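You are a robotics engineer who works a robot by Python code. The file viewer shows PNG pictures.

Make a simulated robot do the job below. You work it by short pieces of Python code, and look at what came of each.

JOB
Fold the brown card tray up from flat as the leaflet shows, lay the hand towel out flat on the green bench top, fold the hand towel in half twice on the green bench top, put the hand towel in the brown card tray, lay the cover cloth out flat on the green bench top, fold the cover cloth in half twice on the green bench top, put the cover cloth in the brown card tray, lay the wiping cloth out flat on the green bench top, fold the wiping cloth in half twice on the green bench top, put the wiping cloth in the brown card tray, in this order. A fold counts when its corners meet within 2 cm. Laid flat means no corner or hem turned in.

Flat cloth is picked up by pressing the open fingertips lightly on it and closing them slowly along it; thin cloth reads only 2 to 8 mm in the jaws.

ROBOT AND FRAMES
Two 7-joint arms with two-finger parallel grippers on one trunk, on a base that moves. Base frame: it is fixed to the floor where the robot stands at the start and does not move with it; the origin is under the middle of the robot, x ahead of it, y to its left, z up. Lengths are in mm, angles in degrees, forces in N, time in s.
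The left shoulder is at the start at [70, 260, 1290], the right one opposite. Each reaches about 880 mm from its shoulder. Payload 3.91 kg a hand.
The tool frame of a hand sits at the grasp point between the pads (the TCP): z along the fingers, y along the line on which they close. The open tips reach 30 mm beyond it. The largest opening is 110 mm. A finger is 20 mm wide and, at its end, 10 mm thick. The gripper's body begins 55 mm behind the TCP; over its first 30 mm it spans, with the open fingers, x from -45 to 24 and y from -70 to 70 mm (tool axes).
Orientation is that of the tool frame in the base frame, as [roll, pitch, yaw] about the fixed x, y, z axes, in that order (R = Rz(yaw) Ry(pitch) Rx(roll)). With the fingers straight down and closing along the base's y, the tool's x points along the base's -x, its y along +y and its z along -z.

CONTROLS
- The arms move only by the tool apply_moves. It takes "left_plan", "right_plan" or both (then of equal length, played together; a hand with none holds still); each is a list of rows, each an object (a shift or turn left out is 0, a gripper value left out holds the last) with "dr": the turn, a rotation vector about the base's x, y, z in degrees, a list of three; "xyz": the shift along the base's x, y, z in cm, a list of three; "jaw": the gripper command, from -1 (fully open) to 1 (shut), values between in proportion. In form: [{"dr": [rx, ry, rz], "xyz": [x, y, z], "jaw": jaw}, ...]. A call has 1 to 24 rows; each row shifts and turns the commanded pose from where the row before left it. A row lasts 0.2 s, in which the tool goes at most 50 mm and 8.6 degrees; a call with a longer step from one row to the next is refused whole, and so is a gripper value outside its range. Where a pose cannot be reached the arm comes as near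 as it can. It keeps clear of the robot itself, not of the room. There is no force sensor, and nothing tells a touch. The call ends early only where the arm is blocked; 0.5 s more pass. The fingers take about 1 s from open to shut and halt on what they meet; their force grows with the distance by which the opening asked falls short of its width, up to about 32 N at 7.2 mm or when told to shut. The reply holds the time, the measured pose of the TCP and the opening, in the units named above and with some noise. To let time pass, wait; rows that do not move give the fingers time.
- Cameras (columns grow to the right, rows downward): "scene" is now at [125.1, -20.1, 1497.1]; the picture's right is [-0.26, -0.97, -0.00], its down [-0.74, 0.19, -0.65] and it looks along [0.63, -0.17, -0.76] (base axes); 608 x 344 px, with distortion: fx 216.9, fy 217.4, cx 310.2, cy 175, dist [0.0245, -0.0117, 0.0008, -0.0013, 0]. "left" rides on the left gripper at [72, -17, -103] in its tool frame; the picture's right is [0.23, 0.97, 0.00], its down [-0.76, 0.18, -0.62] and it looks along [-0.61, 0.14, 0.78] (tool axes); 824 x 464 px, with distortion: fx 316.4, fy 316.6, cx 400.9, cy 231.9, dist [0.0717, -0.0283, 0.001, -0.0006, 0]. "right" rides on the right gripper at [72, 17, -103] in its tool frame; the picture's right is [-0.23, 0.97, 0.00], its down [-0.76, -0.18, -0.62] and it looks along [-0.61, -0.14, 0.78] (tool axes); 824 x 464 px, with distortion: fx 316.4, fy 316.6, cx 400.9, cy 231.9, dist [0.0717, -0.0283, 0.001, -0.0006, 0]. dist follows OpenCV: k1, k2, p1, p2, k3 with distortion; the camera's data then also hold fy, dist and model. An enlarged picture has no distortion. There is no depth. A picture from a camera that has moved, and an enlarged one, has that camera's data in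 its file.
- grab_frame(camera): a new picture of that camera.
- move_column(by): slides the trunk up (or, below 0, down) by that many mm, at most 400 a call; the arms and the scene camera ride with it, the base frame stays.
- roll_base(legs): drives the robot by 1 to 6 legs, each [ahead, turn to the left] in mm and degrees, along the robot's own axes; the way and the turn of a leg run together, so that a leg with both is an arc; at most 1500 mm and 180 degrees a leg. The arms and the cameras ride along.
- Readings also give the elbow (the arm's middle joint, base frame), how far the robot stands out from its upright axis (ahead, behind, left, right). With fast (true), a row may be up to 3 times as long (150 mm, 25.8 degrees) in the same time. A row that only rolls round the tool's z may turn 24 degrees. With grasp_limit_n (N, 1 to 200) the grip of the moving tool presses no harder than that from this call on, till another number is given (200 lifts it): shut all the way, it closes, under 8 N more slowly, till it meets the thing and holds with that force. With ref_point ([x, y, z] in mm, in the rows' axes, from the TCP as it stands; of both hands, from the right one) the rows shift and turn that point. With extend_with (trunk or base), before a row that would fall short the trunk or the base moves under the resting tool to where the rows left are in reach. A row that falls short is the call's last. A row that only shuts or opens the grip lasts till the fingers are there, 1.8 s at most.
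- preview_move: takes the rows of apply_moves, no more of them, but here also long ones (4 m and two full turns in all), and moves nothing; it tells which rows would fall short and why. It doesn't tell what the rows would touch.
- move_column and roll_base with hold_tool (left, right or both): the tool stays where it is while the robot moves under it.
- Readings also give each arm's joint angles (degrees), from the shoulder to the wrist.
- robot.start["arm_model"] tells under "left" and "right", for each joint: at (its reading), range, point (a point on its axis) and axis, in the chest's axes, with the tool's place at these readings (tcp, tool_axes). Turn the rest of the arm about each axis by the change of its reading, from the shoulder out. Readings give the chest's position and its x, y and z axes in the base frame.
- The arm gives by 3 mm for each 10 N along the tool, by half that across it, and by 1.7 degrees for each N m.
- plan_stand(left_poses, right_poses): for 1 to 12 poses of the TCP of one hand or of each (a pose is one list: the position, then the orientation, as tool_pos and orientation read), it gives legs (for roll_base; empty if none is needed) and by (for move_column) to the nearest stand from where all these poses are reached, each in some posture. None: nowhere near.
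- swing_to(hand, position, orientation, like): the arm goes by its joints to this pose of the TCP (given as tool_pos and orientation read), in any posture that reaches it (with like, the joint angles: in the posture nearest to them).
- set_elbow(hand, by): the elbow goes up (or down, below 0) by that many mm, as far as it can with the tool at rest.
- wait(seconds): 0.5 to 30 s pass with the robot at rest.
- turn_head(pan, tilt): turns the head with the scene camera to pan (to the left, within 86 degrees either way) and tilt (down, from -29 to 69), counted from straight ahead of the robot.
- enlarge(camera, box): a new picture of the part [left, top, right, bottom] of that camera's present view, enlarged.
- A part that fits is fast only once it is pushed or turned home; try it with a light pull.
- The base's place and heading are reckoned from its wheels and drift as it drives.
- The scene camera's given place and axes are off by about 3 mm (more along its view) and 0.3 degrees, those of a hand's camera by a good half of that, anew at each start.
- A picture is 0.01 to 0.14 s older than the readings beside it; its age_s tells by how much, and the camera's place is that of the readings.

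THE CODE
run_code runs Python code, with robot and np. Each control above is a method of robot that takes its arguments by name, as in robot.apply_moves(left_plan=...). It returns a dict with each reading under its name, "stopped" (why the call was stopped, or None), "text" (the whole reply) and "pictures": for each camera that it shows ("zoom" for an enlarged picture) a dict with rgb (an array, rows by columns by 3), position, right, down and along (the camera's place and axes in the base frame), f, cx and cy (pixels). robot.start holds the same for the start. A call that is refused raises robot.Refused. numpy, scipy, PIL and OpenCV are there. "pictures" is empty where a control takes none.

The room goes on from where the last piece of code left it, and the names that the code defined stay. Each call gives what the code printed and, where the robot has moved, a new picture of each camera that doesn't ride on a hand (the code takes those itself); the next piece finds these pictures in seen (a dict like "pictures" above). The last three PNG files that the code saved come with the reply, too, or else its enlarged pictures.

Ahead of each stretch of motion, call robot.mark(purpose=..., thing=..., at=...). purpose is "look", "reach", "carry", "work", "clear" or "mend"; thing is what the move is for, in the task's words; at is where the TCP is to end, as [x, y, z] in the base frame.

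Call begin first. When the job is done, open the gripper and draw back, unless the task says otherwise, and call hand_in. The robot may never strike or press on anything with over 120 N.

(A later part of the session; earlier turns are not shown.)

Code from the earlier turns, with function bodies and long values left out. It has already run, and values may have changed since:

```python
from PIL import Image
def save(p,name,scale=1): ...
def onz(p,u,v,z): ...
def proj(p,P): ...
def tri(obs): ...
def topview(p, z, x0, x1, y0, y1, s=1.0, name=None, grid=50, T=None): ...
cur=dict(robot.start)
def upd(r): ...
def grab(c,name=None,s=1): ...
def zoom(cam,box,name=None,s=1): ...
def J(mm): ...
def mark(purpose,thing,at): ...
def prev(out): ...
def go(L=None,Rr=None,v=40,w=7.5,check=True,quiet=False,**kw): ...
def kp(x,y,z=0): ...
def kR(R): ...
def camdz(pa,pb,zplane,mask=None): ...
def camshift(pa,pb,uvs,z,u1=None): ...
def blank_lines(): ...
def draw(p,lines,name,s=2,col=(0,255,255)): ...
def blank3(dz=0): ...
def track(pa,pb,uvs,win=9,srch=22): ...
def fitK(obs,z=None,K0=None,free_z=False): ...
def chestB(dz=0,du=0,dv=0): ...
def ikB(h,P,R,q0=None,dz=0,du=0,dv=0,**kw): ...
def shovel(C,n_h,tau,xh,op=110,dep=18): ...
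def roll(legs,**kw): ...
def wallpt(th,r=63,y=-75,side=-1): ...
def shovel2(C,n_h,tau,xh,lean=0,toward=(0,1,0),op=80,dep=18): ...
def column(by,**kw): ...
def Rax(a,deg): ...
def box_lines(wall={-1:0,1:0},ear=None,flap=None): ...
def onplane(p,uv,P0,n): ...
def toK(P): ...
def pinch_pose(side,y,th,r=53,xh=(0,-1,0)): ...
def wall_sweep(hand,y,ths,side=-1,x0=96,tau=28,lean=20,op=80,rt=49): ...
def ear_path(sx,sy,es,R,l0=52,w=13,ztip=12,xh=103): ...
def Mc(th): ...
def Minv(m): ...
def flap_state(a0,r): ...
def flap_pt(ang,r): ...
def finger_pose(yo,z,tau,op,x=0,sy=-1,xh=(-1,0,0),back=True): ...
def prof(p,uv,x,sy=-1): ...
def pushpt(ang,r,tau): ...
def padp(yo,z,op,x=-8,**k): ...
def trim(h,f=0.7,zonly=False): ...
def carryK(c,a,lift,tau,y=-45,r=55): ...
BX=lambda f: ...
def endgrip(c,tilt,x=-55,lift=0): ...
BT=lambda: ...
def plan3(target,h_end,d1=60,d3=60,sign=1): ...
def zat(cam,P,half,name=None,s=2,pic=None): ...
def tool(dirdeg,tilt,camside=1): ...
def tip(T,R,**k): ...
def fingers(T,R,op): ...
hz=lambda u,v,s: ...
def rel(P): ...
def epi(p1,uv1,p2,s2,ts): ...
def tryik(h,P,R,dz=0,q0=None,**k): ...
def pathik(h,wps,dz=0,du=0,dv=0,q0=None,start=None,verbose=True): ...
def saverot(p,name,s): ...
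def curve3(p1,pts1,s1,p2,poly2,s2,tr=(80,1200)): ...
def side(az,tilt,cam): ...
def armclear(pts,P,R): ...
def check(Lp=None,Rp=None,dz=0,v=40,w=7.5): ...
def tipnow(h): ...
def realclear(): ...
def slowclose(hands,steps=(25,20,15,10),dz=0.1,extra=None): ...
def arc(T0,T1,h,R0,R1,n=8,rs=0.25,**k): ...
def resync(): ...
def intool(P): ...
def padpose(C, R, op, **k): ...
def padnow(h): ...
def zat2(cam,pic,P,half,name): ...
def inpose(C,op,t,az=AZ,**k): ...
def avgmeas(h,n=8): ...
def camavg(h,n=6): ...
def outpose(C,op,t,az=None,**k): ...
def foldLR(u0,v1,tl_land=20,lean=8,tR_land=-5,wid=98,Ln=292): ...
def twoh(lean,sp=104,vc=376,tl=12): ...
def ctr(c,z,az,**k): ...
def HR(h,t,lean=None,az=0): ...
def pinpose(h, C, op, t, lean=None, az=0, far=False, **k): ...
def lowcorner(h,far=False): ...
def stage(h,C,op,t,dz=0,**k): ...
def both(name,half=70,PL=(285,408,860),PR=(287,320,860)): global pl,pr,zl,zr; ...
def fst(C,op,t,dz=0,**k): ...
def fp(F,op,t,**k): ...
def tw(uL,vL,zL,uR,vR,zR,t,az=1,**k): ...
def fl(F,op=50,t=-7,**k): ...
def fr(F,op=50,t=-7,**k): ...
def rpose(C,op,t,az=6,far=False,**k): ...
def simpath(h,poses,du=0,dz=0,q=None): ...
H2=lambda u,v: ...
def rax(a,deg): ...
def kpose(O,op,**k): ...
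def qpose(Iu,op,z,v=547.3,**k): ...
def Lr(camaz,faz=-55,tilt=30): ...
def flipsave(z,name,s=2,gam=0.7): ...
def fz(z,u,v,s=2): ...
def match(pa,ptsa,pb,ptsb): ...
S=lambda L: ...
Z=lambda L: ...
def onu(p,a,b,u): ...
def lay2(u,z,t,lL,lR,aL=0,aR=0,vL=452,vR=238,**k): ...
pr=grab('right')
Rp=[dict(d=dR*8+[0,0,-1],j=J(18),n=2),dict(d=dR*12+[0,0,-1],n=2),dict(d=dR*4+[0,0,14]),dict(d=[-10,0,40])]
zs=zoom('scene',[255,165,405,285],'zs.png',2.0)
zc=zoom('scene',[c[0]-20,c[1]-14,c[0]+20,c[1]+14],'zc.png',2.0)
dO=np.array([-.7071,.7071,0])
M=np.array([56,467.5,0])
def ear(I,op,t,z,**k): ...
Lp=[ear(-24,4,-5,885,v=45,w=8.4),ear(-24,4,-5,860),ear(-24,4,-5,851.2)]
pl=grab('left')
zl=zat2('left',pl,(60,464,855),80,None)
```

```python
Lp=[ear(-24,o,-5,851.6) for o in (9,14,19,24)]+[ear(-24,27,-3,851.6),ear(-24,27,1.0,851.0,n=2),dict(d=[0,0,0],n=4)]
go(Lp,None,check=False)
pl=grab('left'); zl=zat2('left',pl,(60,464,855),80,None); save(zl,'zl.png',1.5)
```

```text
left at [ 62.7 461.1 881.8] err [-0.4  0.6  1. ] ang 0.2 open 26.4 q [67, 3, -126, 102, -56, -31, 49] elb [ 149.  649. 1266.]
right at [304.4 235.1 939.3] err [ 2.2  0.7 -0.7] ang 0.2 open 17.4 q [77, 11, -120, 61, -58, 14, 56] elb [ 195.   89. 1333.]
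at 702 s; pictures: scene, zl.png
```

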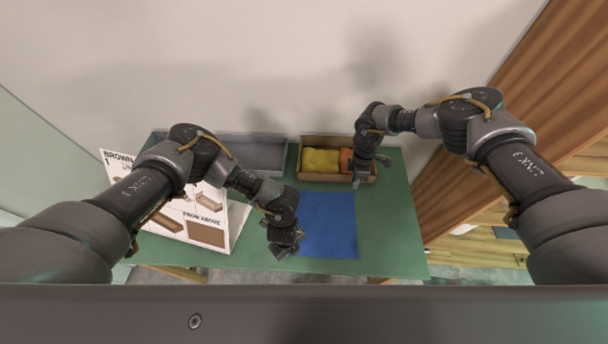

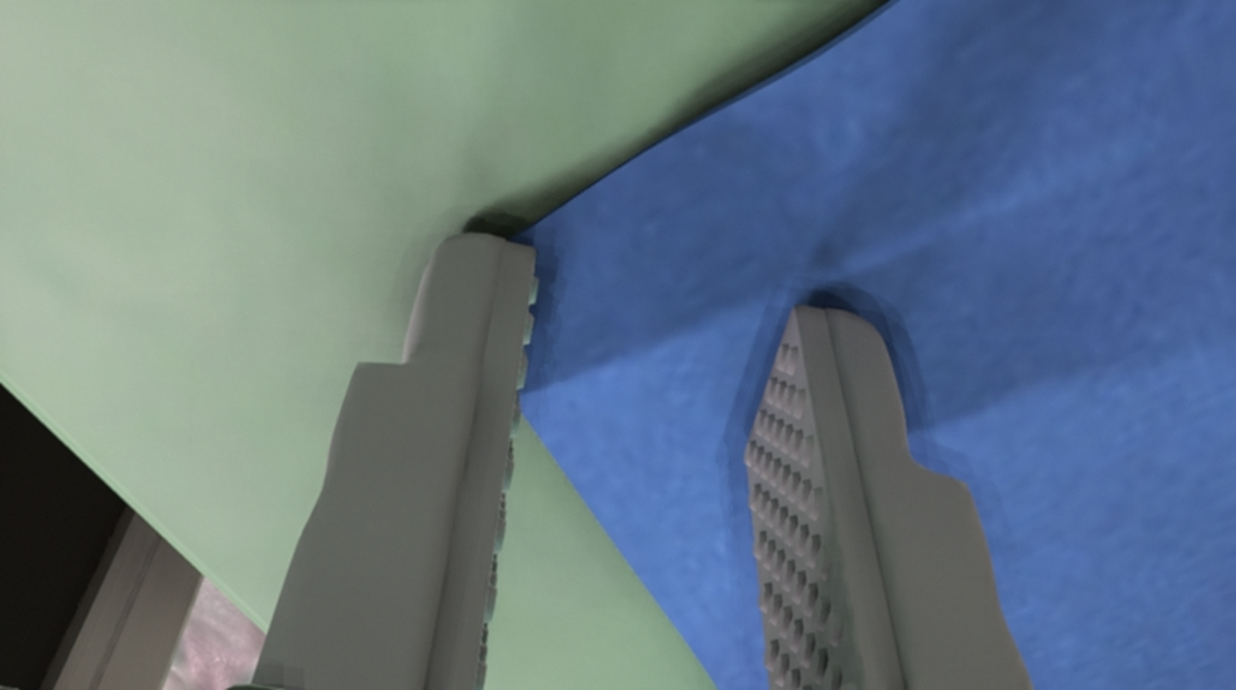

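```python
upd(robot.wait(seconds=2.5))
mark('clear','wiping cloth',(75,455,915))
go([dict(d=[0,0,10]),dict(d=[12,-4,25])],None,check=False)
pl=grab('left'); zl=zat2('left',pl,(55,468,855),70,None); save(zl,'zl.png',1.5)
ps=grab('scene'); c=proj(ps,[(55,468,855)])[0]; zc=zoom('scene',[c[0]-20,c[1]-14,c[0]+20,c[1]+14],'zc.png',1.5)
```

```text
left at [ 72.4 456.5 916.9] err [-2.7  0.   1.1] ang 0.1 open 26.4 q [71, 3, -124, 106, -60, -29, 53] elb [ 161.  651. 1289.]
right at [304.7 234.8 939.2] err [ 2.5  0.3 -0.8] ang 0.2 open 17.4 q [77, 11, -120, 61, -58, 14, 56] elb [ 195.   89. 1333.]
at 706 s; pictures: scene, zl.png, zc.png
```

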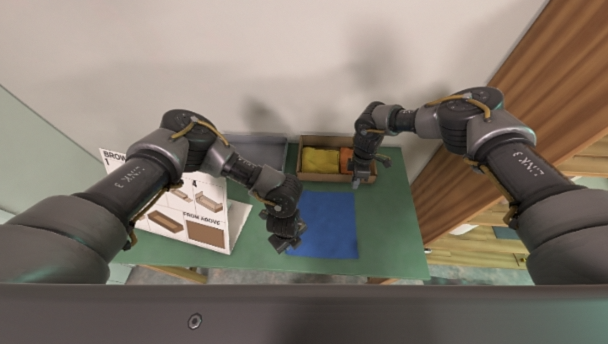

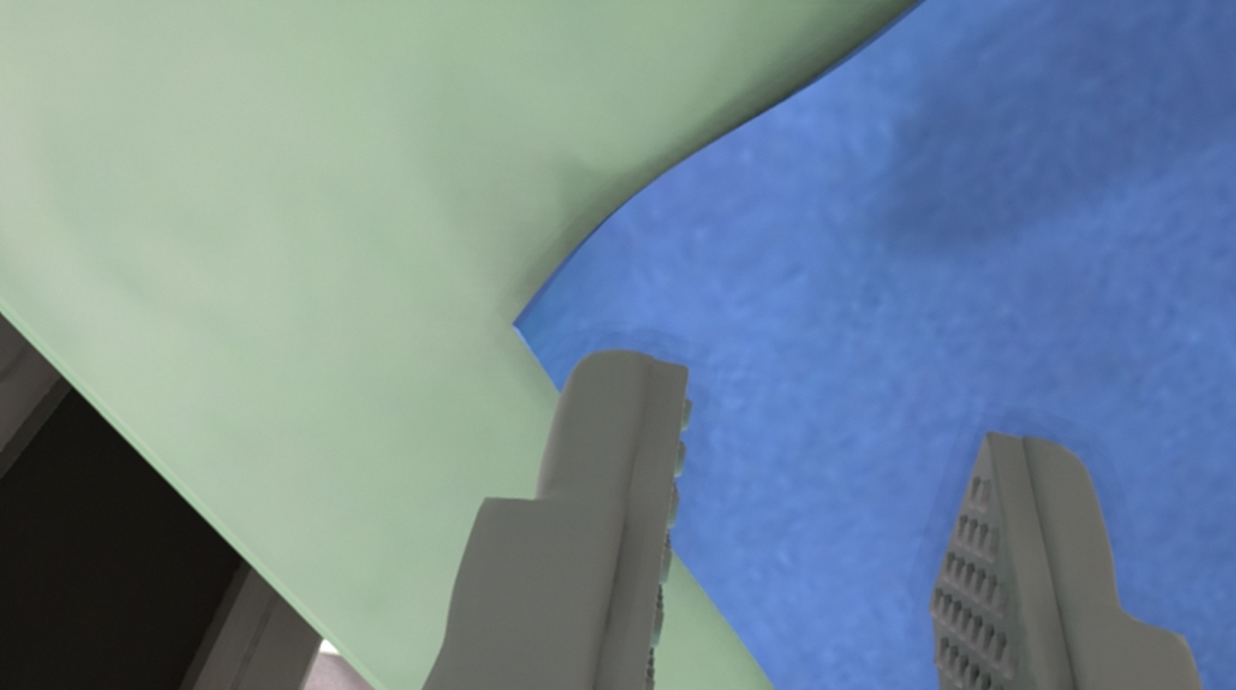

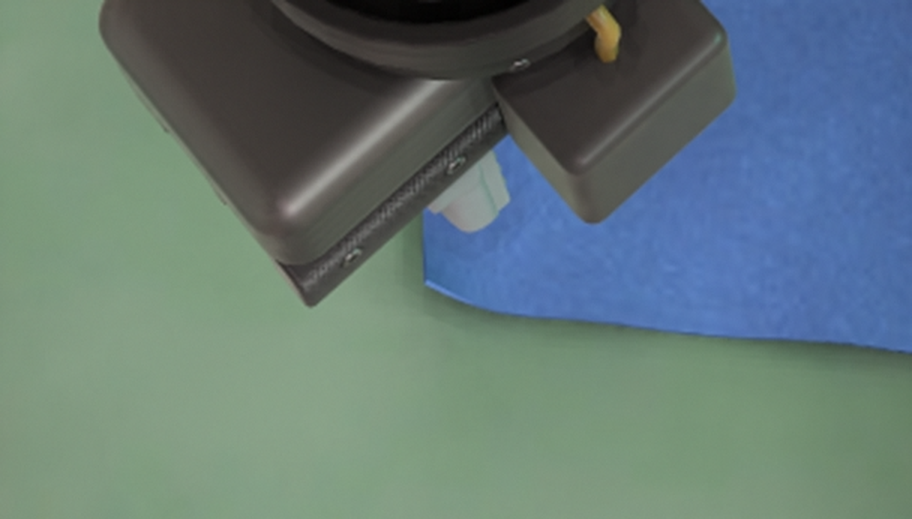

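```python
X,e=tri([(zl,*hz(514,324,1.5)),(zc,*hz(426,284,1.5))]); print(X.round(1),e)
print(onz(zl,*hz(660,176,1.5),853).round(1),onz(zl,*hz(800,88,1.5),853).round(1),onz(zl,*hz(700,590,1.5),853).round(1))
```

```text
[ 49.2 475.4 858.5] [1.3, 1.3]
[ 69.7 479.8 853. ] [ 87.  479.5 853. ] [ 43.8 434.5 853. ]
at 706 s; pictures: none, as the robot has not moved
```

```python
def pp(h,u,v,z,op,t,lean=1,az=0,**k): return pinpose(h,(u,v,z),op,t,lean=lean,az=az,**k)
Lp=[pp('left',170,464,925,38,0,v=45),pp('left',264,464,885,38,-1.5)]
Rp=[None,pp('right',264,237,885,38,-1.5)]
check(Lp,Rp)
# fold path feasibility
print(); 
for h,v in(('left',464),('right',237)):
    simpath(h,[pp(h,264,v,851,4,-1.5),pp(h,171,v,945,4,-5),pp(h,80,v,857,4,-7),pp(h,30,v,860,50,-7)])
```

```text
Traceback (most recent call last):
  File "code355", line 3, in <module>
    Lp=[pp('left',170,464,925,38,0,v=45),pp('left',264,464,885,38,-1.5)]
        ~~^^^^^^^^^^^^^^^^^^^^^^^^^^^^^^
TypeError: pp() got multiple values for argument 'v'
at 706 s; pictures: none, as the robot has not moved
```

```python
def pp(h,u_,v_,z_,op,t,lean=1,az=0,**k): return pinpose(h,(u_,v_,z_),op,t,lean=lean,az=az,**k)
Lp=[pp('left',170,464,925,38,0,v=45),pp('left',264,464,885,38,-1.5)]
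Rp=[None,pp('right',264,237,885,38,-1.5)]
check(Lp,Rp)
print(); 
for h,v in(('left',464),('right',237)):
    simpath(h,[pp(h,264,v,851,4,-1.5),pp(h,171,v,945,4,-5),pp(h,80,v,857,4,-7),pp(h,30,v,860,50,-7)])
```

```text
left rows 10 err 0 margin 16 leaf 89 shelf 593 bodyz 967 q [69, -1, -109, 54, -63, -5, 54] elb [ 160.  622. 1289.]
right rows 10 err 0 margin 18 leaf 358 shelf 192 bodyz 967 q [69, 15, -106, 69, -63, -10, 57] elb [ 180.   67. 1291.]
every row is in reach

[266. 455. 851.] err 0 margin 21 leaf 72 shelf 593 bodyz 934 [63, 0, -103, 51, -63, -11, 49] elb [ 145.  623. 1256.]
[173. 455. 945.] err 0 margin 16 leaf 86 shelf 593 bodyz 1023 [76, 7, -110, 92, -68, -10, 82] elb [ 173.  675. 1328.]
[ 82. 455. 857.] err 0 margin 17 leaf 59 shelf 601 bodyz 932 [61, 8, -110, 93, -67, -23, 81] elb [ 133.  678. 1238.]
[ 55. 455. 857.] err 0 margin 16 leaf 62 shelf 602 bodyz 933 [59, 8, -111, 97, -68, -26, 85] elb [ 128.  680. 1229.]
[266. 246. 851.] err 0 margin 23 leaf 360 shelf 194 bodyz 934 [64, 15, -105, 67, -61, -13, 54] elb [ 168.   68. 1264.]
[173. 246. 945.] err 0 margin 16 leaf 342 shelf 150 bodyz 1023 [75, 21, -110, 102, -68, -13, 82] elb [ 185.   26. 1330.]
[ 82. 246. 857.] err 0 margin 19 leaf 350 shelf 156 bodyz 932 [59, 21, -109, 102, -65, -27, 80] elb [ 143.   23. 1238.]
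[ 55. 246. 857.] err 0 margin 17 leaf 351 shelf 156 bodyz 933 [57, 22, -109, 106, -67, -30, 84] elb [ 137.   22. 1228.]
at 706 s; pictures: scene
```

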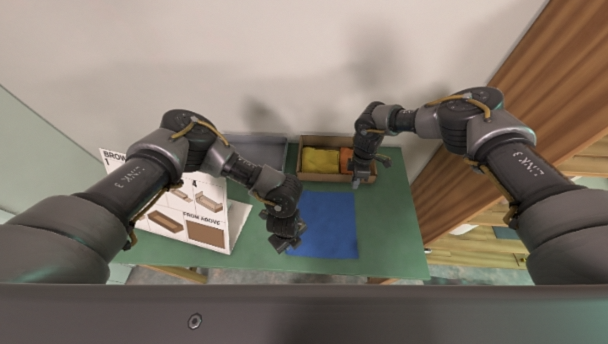

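```python
mark('reach','wiping cloth',(284,246,881))
go(Lp,Rp); realclear()
both('b.png',90,(285,462,852),(285,238,852));
ps=grab('scene'); zs=zoom('scene',[255,165,405,285],'zs.png',2.0)
a=topview(pl,852.5,230,330,400,500,s=6,grid=10); b=topview(pr,852.5,230,330,200,300,s=6,grid=10)
Image.fromarray(np.hstack([a,b])).save('t.png')
```

```text
left at [282.6 454.9 912.8] err [-1.2 -0.7 -1.8] ang 0.3 open 37.6 q [72, -2, -116, 56, -59, 0, 59] elb [ 165.  615. 1304.]
right at [285.7 244.9 914.9] err [ 1.9 -0.6  0.3] ang 0.4 open 37.7 q [75, 13, -119, 71, -54, -2, 64] elb [ 195.   80. 1320.]
left leaf/shelf/bodyz [111. 592. 965.]
right leaf/shelf/bodyz [357. 202. 967.]
at 708 s; pictures: scene, b.png, zs.png, t.png
```

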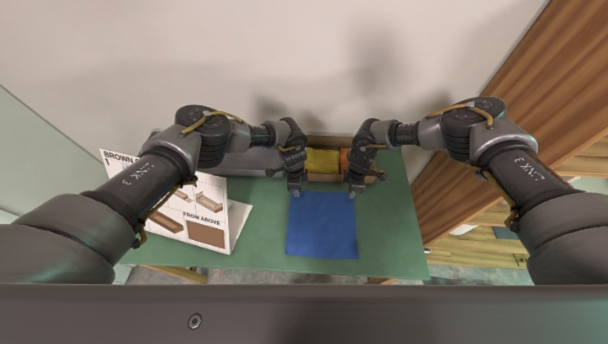

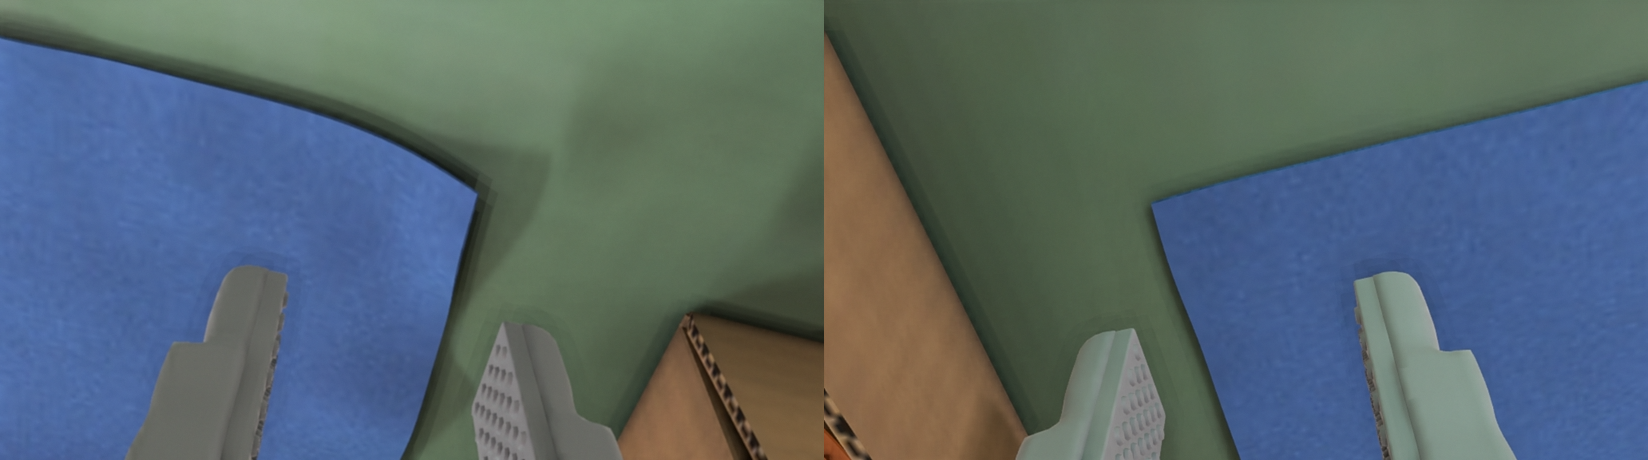

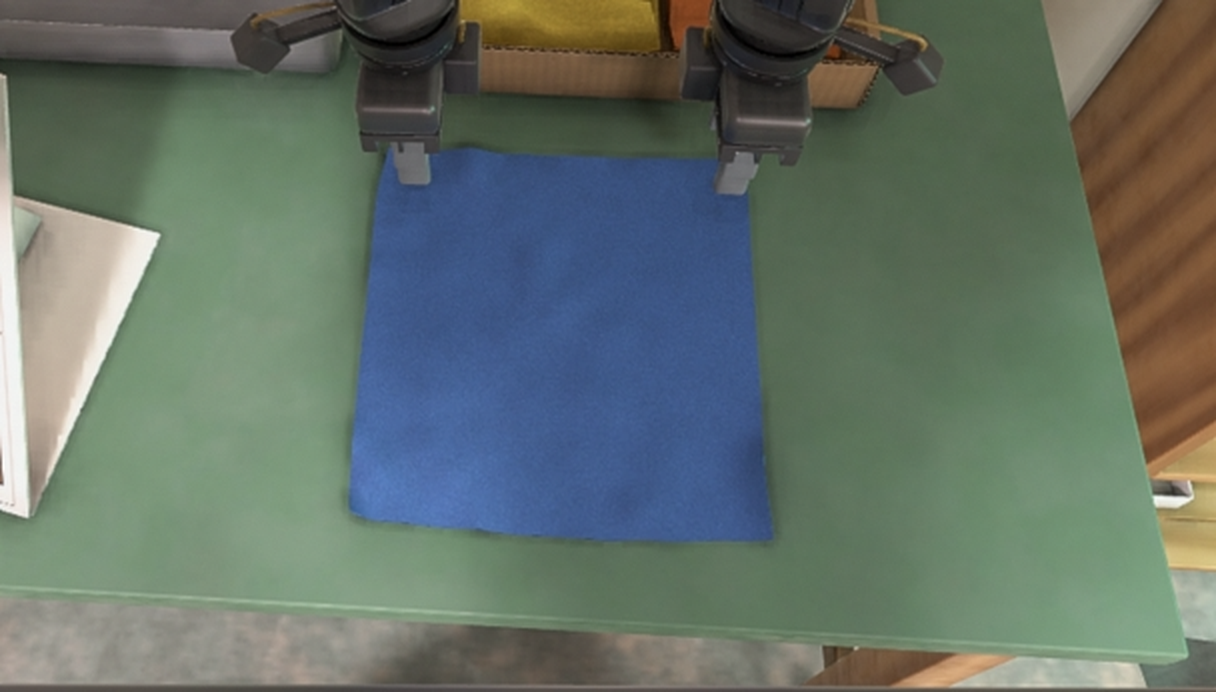

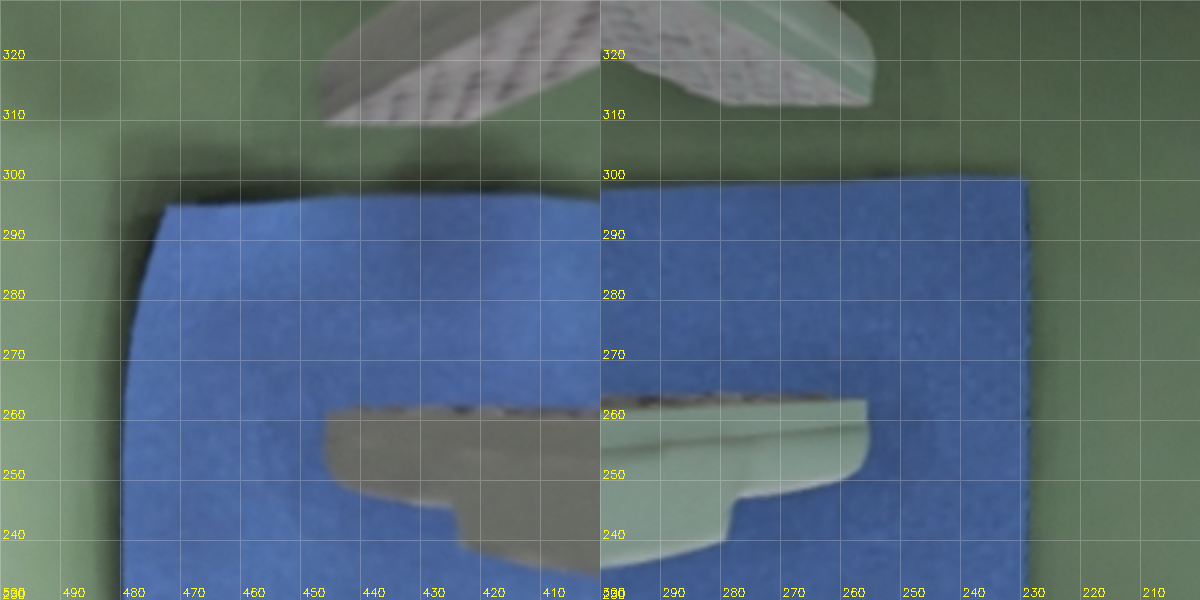

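```python
UL,VL,UR,VR=263.6,468.0,264.2,240.5
def two(op,z,t=-2,du=0,**k): return pp('left',UL+du,VL,z,op,t,lean=0.5,**k),pp('right',UR+du,VR,z,op,t,lean=0.5,**k)
def run2(W,**k): return go([w[0] for w in W],[w[1] for w in W],**k)
run2([two(38,860),two(38,850.0,n=2)],check=False)
print(lowcorner('left'),lowcorner('left',True),lowcorner('right'),lowcorner('right',True))
both('b.png',70,(283,462,852),(283,244,852));
```

```text
left at [282.6 458.5 881. ] err [-1.  -0.8  1.6] ang 0.1 open 37.8 q [68, -4, -119, 48, -56, 2, 55] elb [ 155.  600. 1277.]
right at [285.2 249.9 881. ] err [1.  0.7 1.6] ang 0.5 open 37.7 q [71, 10, -120, 63, -52, -1, 60] elb [ 185.   99. 1292.]
[262.7 467.2 851.6] [300.5 467.2 850.3] [265.4 241.4 851.5] [303.1 241.4 850.3]
at 709 s; pictures: scene, b.png
```

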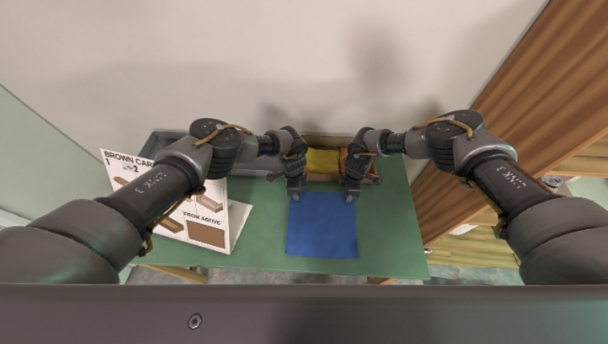

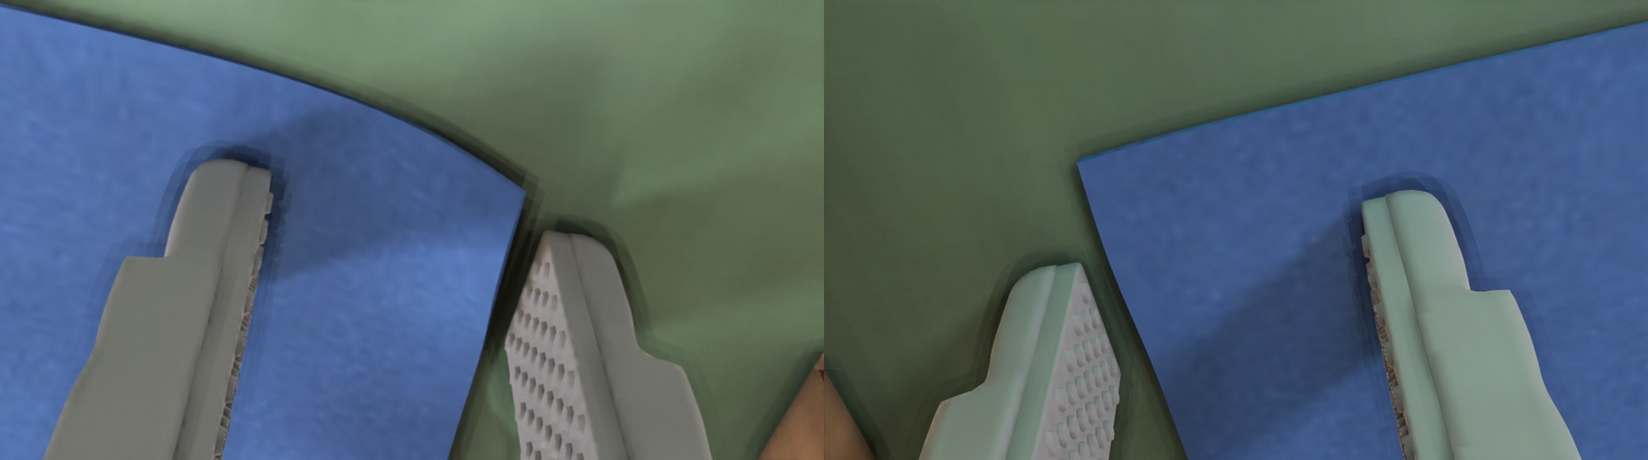

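```python
run2([two(o,849.9,t=-1.5) for o in (35,32,29)]+[two(25,849.9,t=-1.5,n=2)],check=False)
both('b.png',70,(278,462,852),(278,244,852));
```

```text
left at [275.8 459.8 881.2] err [-1.1  0.6  1.6] ang 0.4 open 24.3 q [68, -3, -118, 51, -57, 0, 57] elb [ 157.  607. 1280.]
right at [277.8 250.9 880.8] err [0.4 1.7 1.2] ang 0.2 open 24.7 q [71, 10, -120, 66, -52, -3, 62] elb [ 185.   92. 1294.]
at 711 s; pictures: scene, b.png
```

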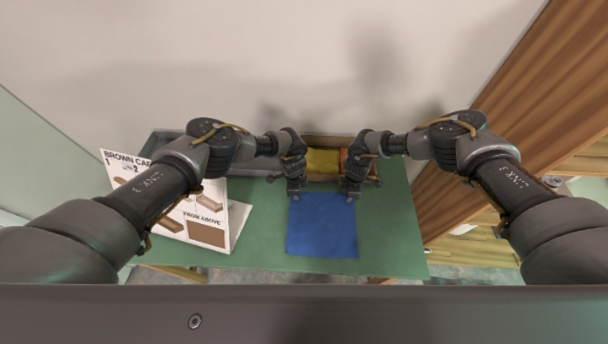

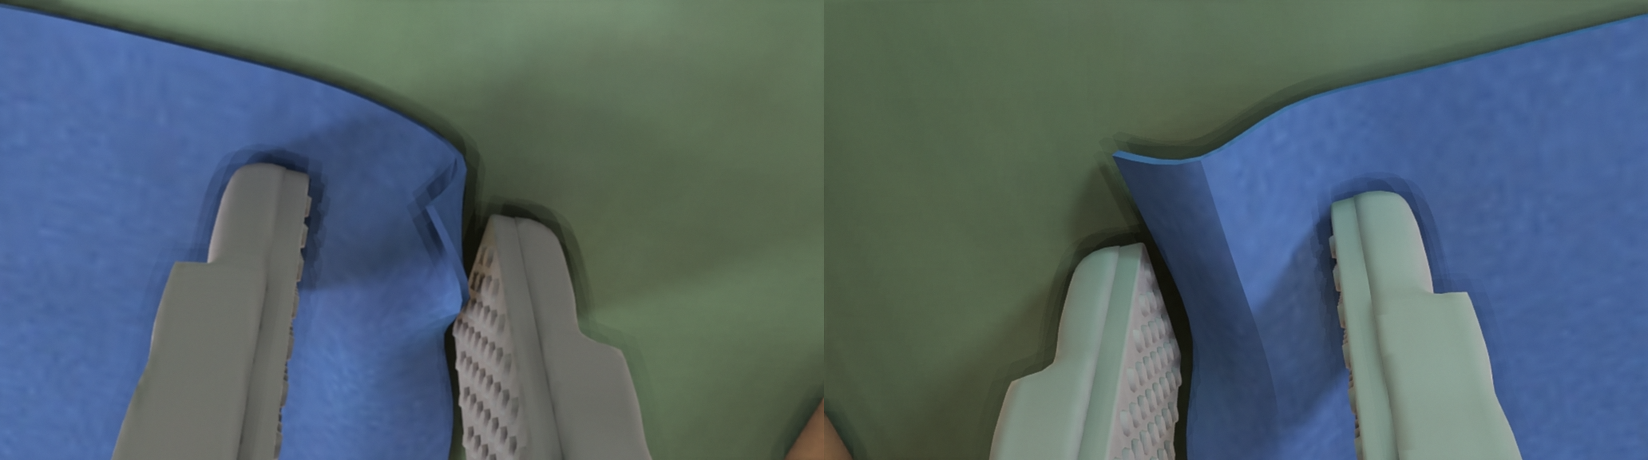

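```python
run2([two(21,850.0,t=-1.5),two(17,850.1,t=-1.5),two(13,850.2,t=-1.5,n=2)],check=False)
both('b.png',55,(272,464,856),(272,242,856));
save(zl,'zl.png',1.5)
```

```text
left at [269.7 458.6 882.3] err [-1.2 -0.6  2.2] ang 0.4 open 15.6 q [68, -2, -118, 53, -57, -1, 58] elb [ 155.  612. 1282.]
right at [272.2 250.1 881.7] err [0.7 0.9 1.6] ang 0.3 open 12.7 q [71, 11, -120, 68, -52, -4, 62] elb [ 187.   90. 1294.]
at 713 s; pictures: scene, b.png, zl.png
```

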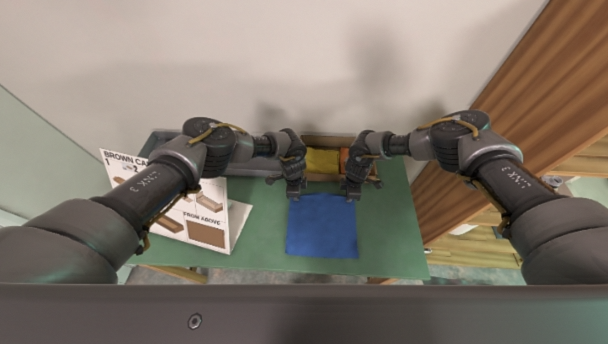

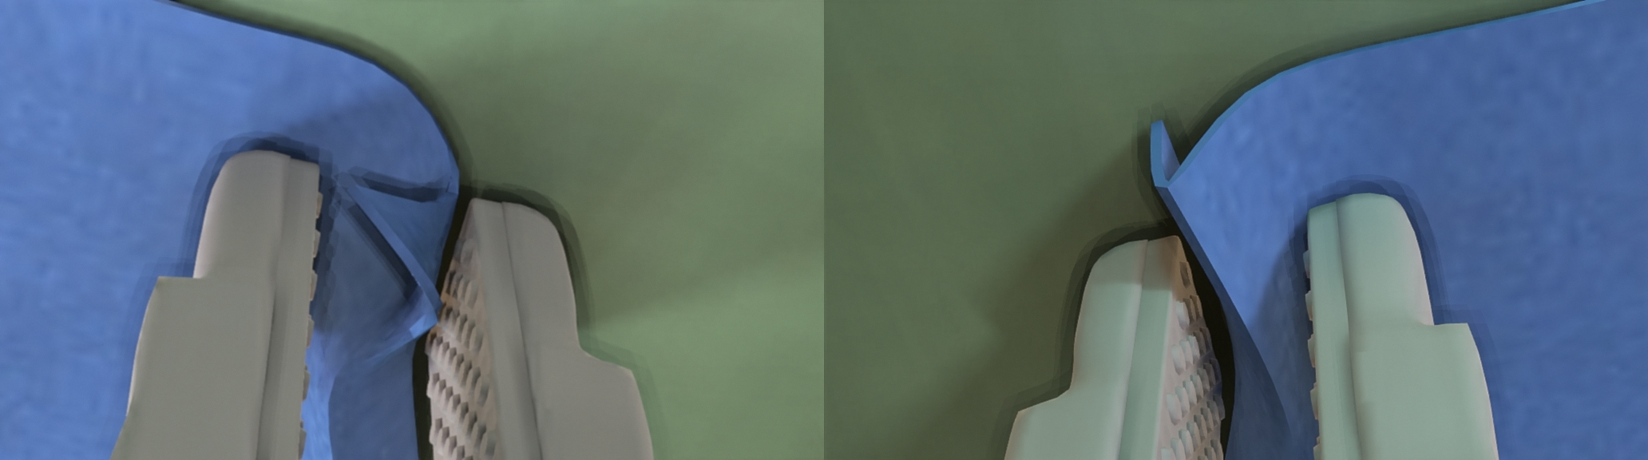

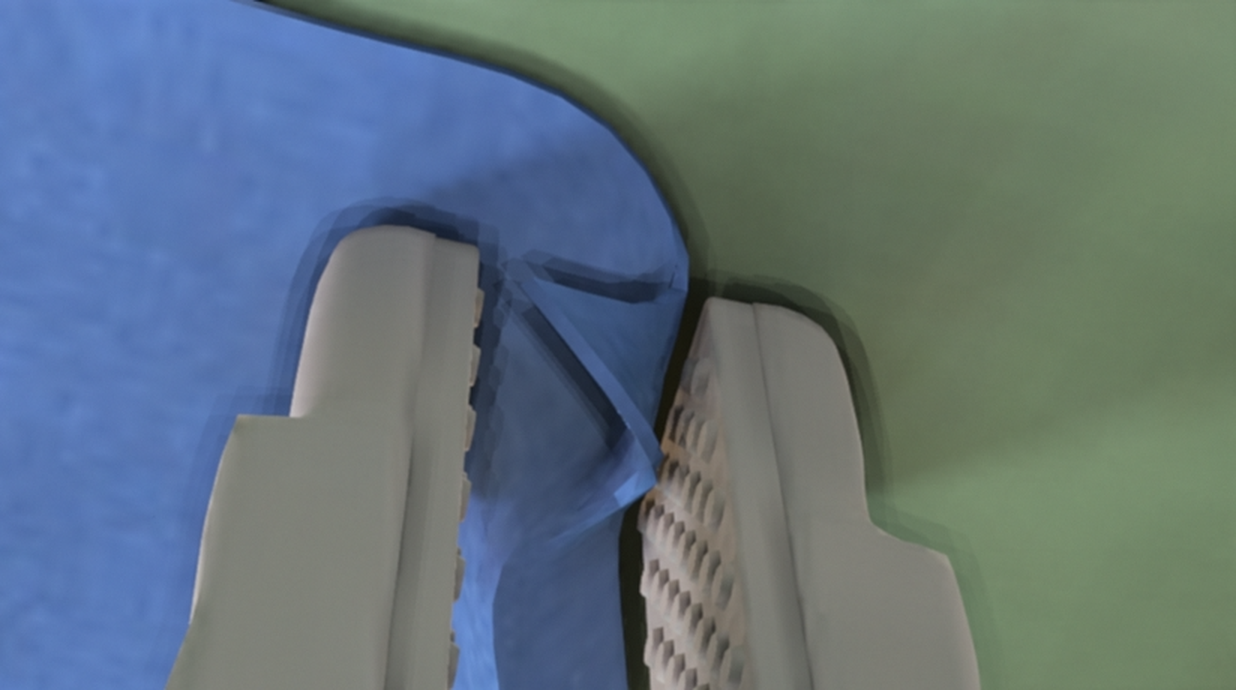

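```python
mark('mend','wiping cloth',(283,458,881))
Lp=[pp('left',UL,VL,850.6,o,-3,lean=.5) for o in (20,27,34)]+[pp('left',UL,VL,850.6,40,-3,lean=.5,n=3)]
Rp=[pp('right',UR,VR,850.4,9,-1.5,lean=.5),pp('right',UR,VR,850.6,6,-1.5,lean=.5),pp('right',UR,VR,850.9,4,-1.5,lean=.5,j=1),None]
go(Lp,Rp,check=False)
both('b.png',65,(278,464,856),(272,242,856));
save(zl,'zl.png',1.5)
```

```text
left at [283.5 459.7 881. ] err [-1.6  0.5  1.4] ang 0.3 open 39.3 q [68, -5, -119, 46, -58, 4, 54] elb [ 153.  593. 1277.]
right at [266.  250.1 881.6] err [-1.   0.9  0.7] ang 0.2 open 2.7 q [71, 11, -120, 69, -52, -5, 63] elb [ 185.   86. 1294.]
at 714 s; pictures: scene, b.png, zl.png
```

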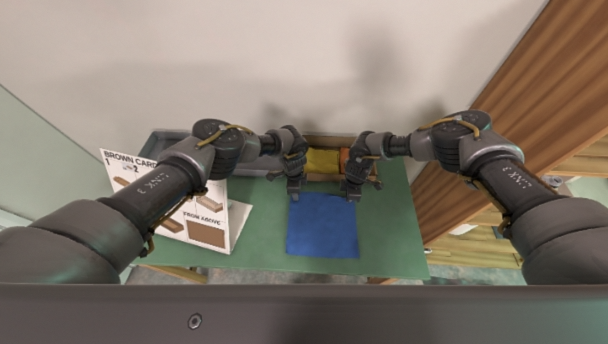

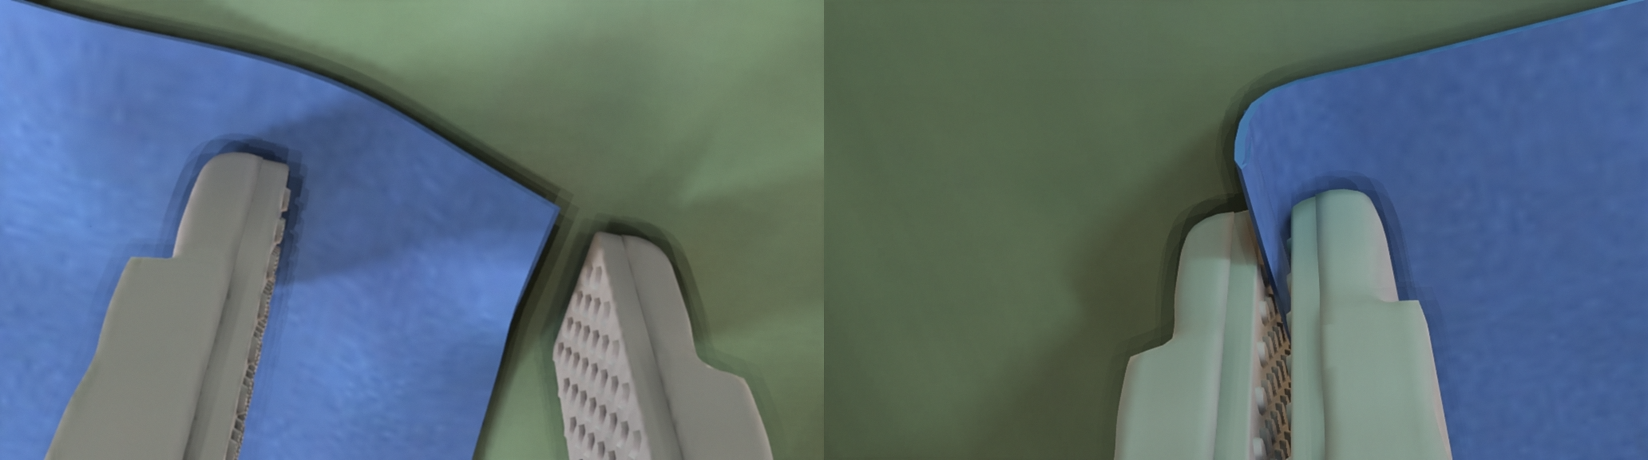

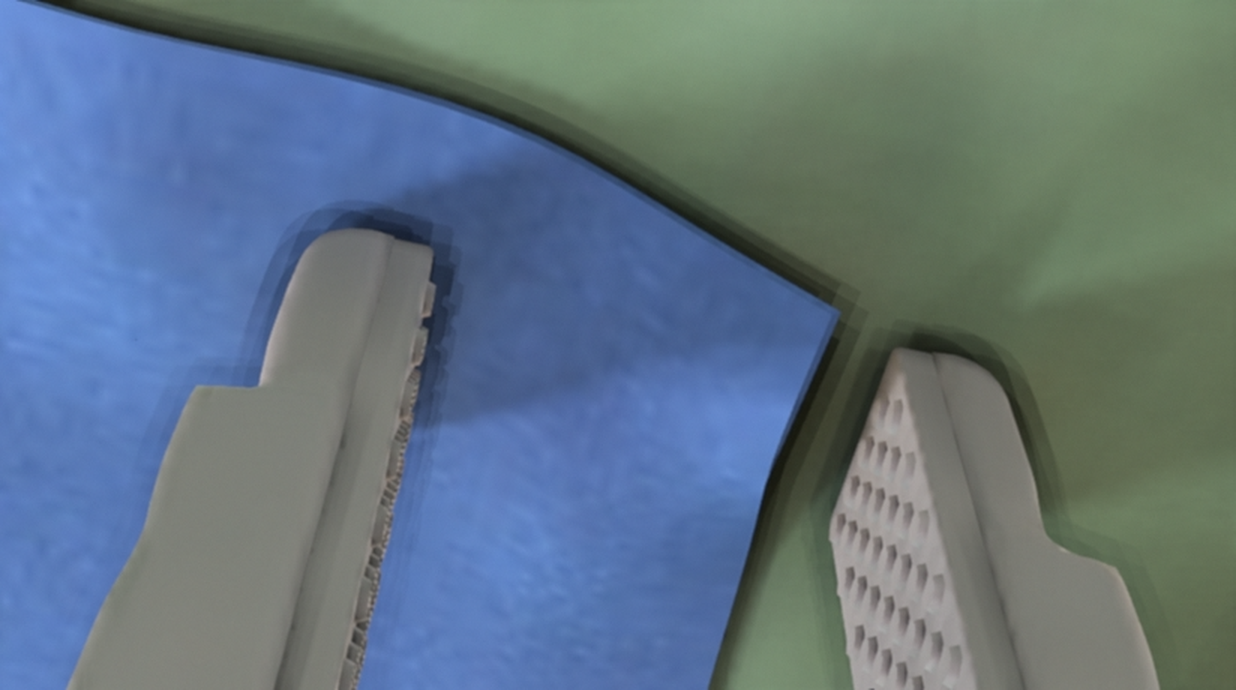

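```python
VL=450.5
Lp=[pp('left',UL,466,859,39,-2,lean=.5),pp('left',UL,VL,859,38,-1.5,lean=.5),pp('left',UL,VL,849.9,38,-1.5,lean=.5,n=2)]+[pp('left',UL,VL,849.9,o,-1.5,lean=.5) for o in (35,32,29)]+[pp('left',UL,VL,849.9,25,-1.5,lean=.5,n=2)]
go(Lp,None,check=False)
pl=grab('left'); zl=zat2('left',pl,(278,450,856),75,None); save(zl,'zl.png',1.5)
```

```text
left at [275.4 443.7 881.7] err [-1.5  1.9  2.1] ang 0.4 open 24.3 q [67, -6, -117, 48, -58, 0, 56] elb [ 152.  592. 1278.]
right at [266.1 250.2 881.6] err [-0.9  0.9  0.7] ang 0.2 open 2.7 q [71, 11, -120, 69, -52, -5, 63] elb [ 185.   86. 1294.]
at 717 s; pictures: scene, zl.png
```

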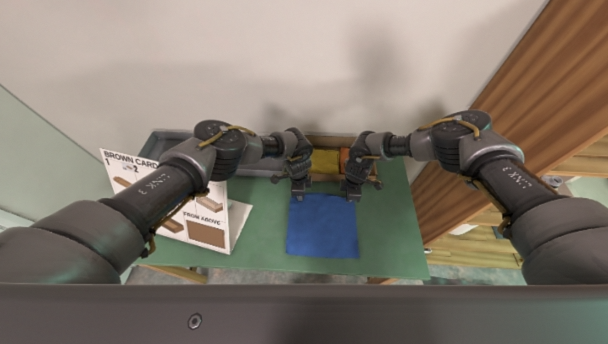

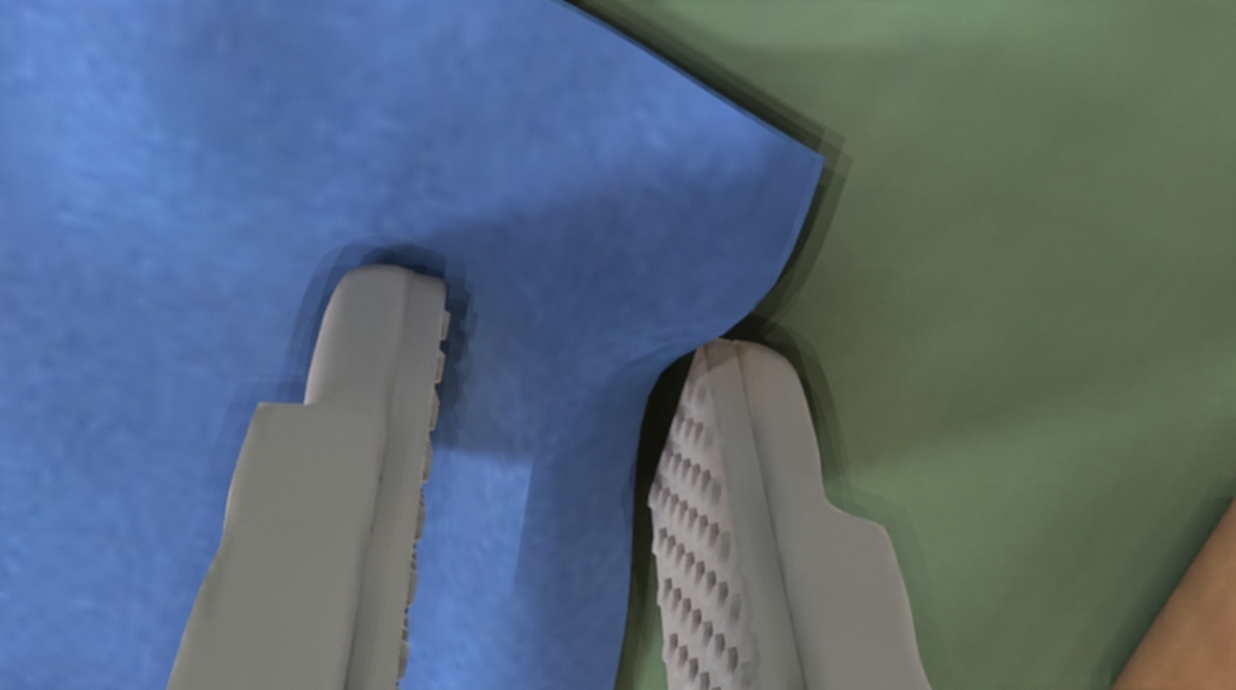

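```python
Lp=[pp('left',UL,VL,850.0+i*0.15,o,-1.5,lean=.5) for i,o in enumerate((21,17,13,9,6))]+[pp('left',UL,VL,851,4,-1.5,lean=.5,j=1,n=2)]
go(Lp,None,check=False)
print(cur['left_opening'],cur['right_opening'])
assert 1.5<cur['left_opening']<8
mark('work','wiping cloth',(90,250,888))
def fw(u_,z_,t,**k): return pp('left',u_-0.3,VL+1,z_,3,t,lean=.5,j=1,**k),pp('right',u_+0.3,VR,z_,3,t,lean=.5,j=1,**k)
run2([fw(250,872,-1.5,v=15),fw(215,912,0,v=20),fw(172,940,0,v=20),fw(135,912,-2,v=20),fw(104,880,-4,v=16)])
ps=grab('scene'); zs=zoom('scene',[255,185,405,285],'zs.png',2.0)
both('b.png',130,(85,455,860),(85,245,860));
```

```text
left at [265.4 442.8 881.4] err [-1.   1.   0.4] ang 0.2 open 2.7 q [68, -4, -118, 53, -57, -1, 60] elb [ 155.  600. 1281.]
right at [266.2 250.2 881.5] err [-0.8  0.9  0.6] ang 0.2 open 2.7 q [71, 11, -120, 69, -52, -5, 63] elb [ 185.   86. 1294.]
2.7 2.7
left at [105.2 442.3 911. ] err [-2.1 -0.5  1.1] ang 0.2 open 2.7 q [67, 5, -114, 95, -65, -21, 87] elb [ 150.  659. 1272.]
right at [108.2 250.1 910.2] err [0.3 0.9 0.3] ang 0.2 open 2.7 q [70, 18, -120, 105, -59, -24, 87] elb [ 175.   45. 1292.]
Traceback (most recent call last):
  File "code363", line 10, in <module>
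    both('b.png',130,(85,455,860),(85,245,860));
    ~~~~^^^^^^^^^^^^^^^^^^^^^^^^^^^^^^^^^^^^^^^
  File "code251", line 11, in both
    pl=grab('left'); pr=grab('right'); zl=zat2('left',pl,PL,half,None); zr=zat2('right',pr,PR,half,None)
                                          ~~~~^^^^^^^^^^^^^^^^^^^^^^^^
  File "code209", line 10, in zat2
    c=proj(pic,np.array([P],float))[0]; return zoom(cam,[c[0]-half*1.78,c[1]-half,c[0]+half*1.78,c[1]+half],name)
                                               ~~~~^^^^^^^^^^^^^^^^^^^^^^^^^^^^^^^^^^^^^^^^^^^^^^^^^^^^^^^^^^^^^^
  File "code17", line 18, in zoom
    z=camB(robot.enlarge(camera=cam,box=[int(round(b)) for b in box])['pictures']['zoom'])
           ~~~~~~~~~~~~~^^^^^^^^^^^^^^^^^^^^^^^^^^^^^^^^^^^^^^^^^^^^^
Refused: -5 is not a number from 0 to 464
at 722 s; pictures: scene, zs.png
```

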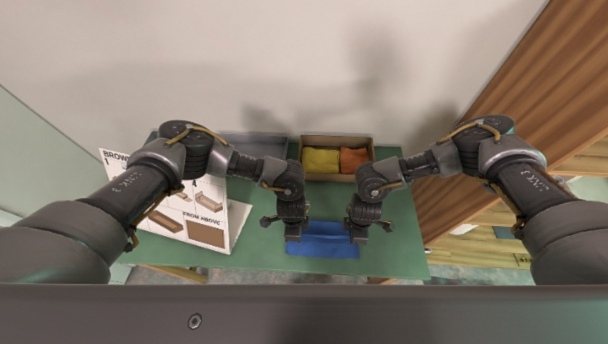

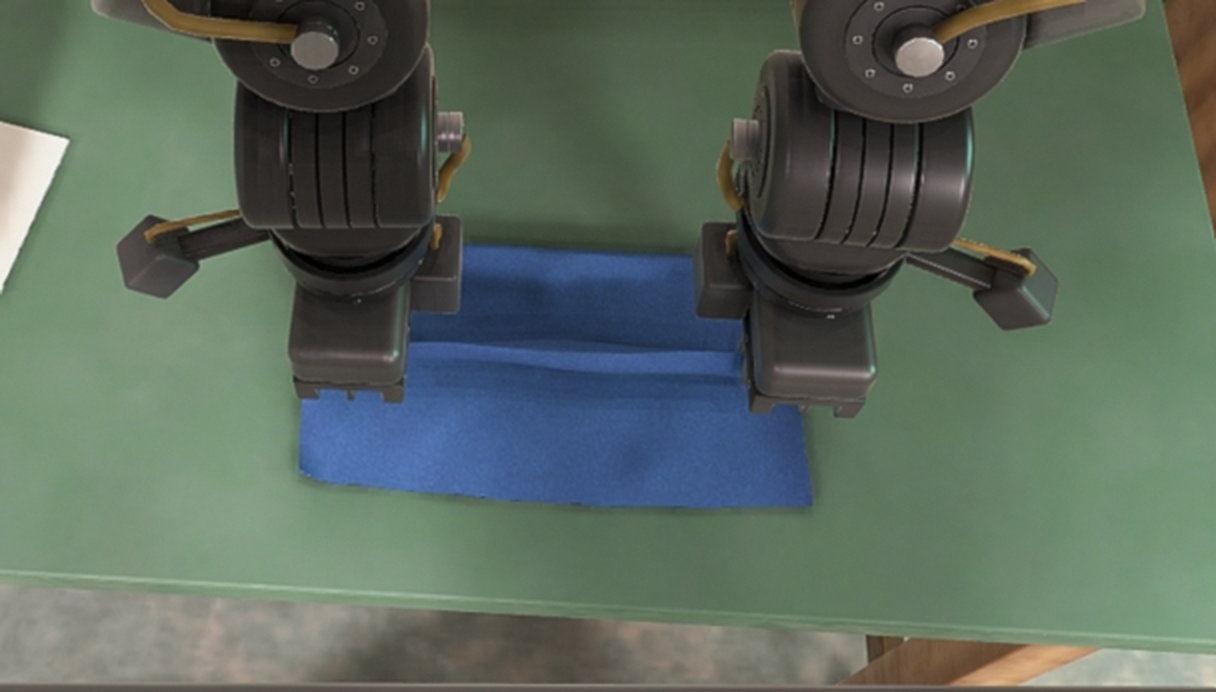

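```python
def zat2(cam,pic,P,half,name):
    c=proj(pic,np.array([P],float))[0]; H,W=pic['rgb'].shape[:2]
    x=np.clip(c[0],half*1.78,W-half*1.78); y=np.clip(c[1],half,H-half)
    return zoom(cam,[x-half*1.78,y-half,x+half*1.78,y+half],name)
both('b.png',125,(100,455,860),(100,245,860));
a=topview(pl,852.5,20,200,400,510,s=4.5,grid=10); b=topview(pr,852.5,20,200,195,305,s=4.5,grid=10)
Image.fromarray(np.hstack([a,b])).save('t.png')
for q in [(300,472),(812,505),(480,497),(680,508),(580,250)]: print(onz(zs,*hz(*q,2),854).round(1))
```

```text
[ 51.6 474.2 854. ]
[ 46.7 222.2 854. ]
[ 43.5 384.7 854. ]
[ 42.5 286.8 854. ]
[172.9 336.1 854. ]
at 722 s; pictures: b.png, t.png
```

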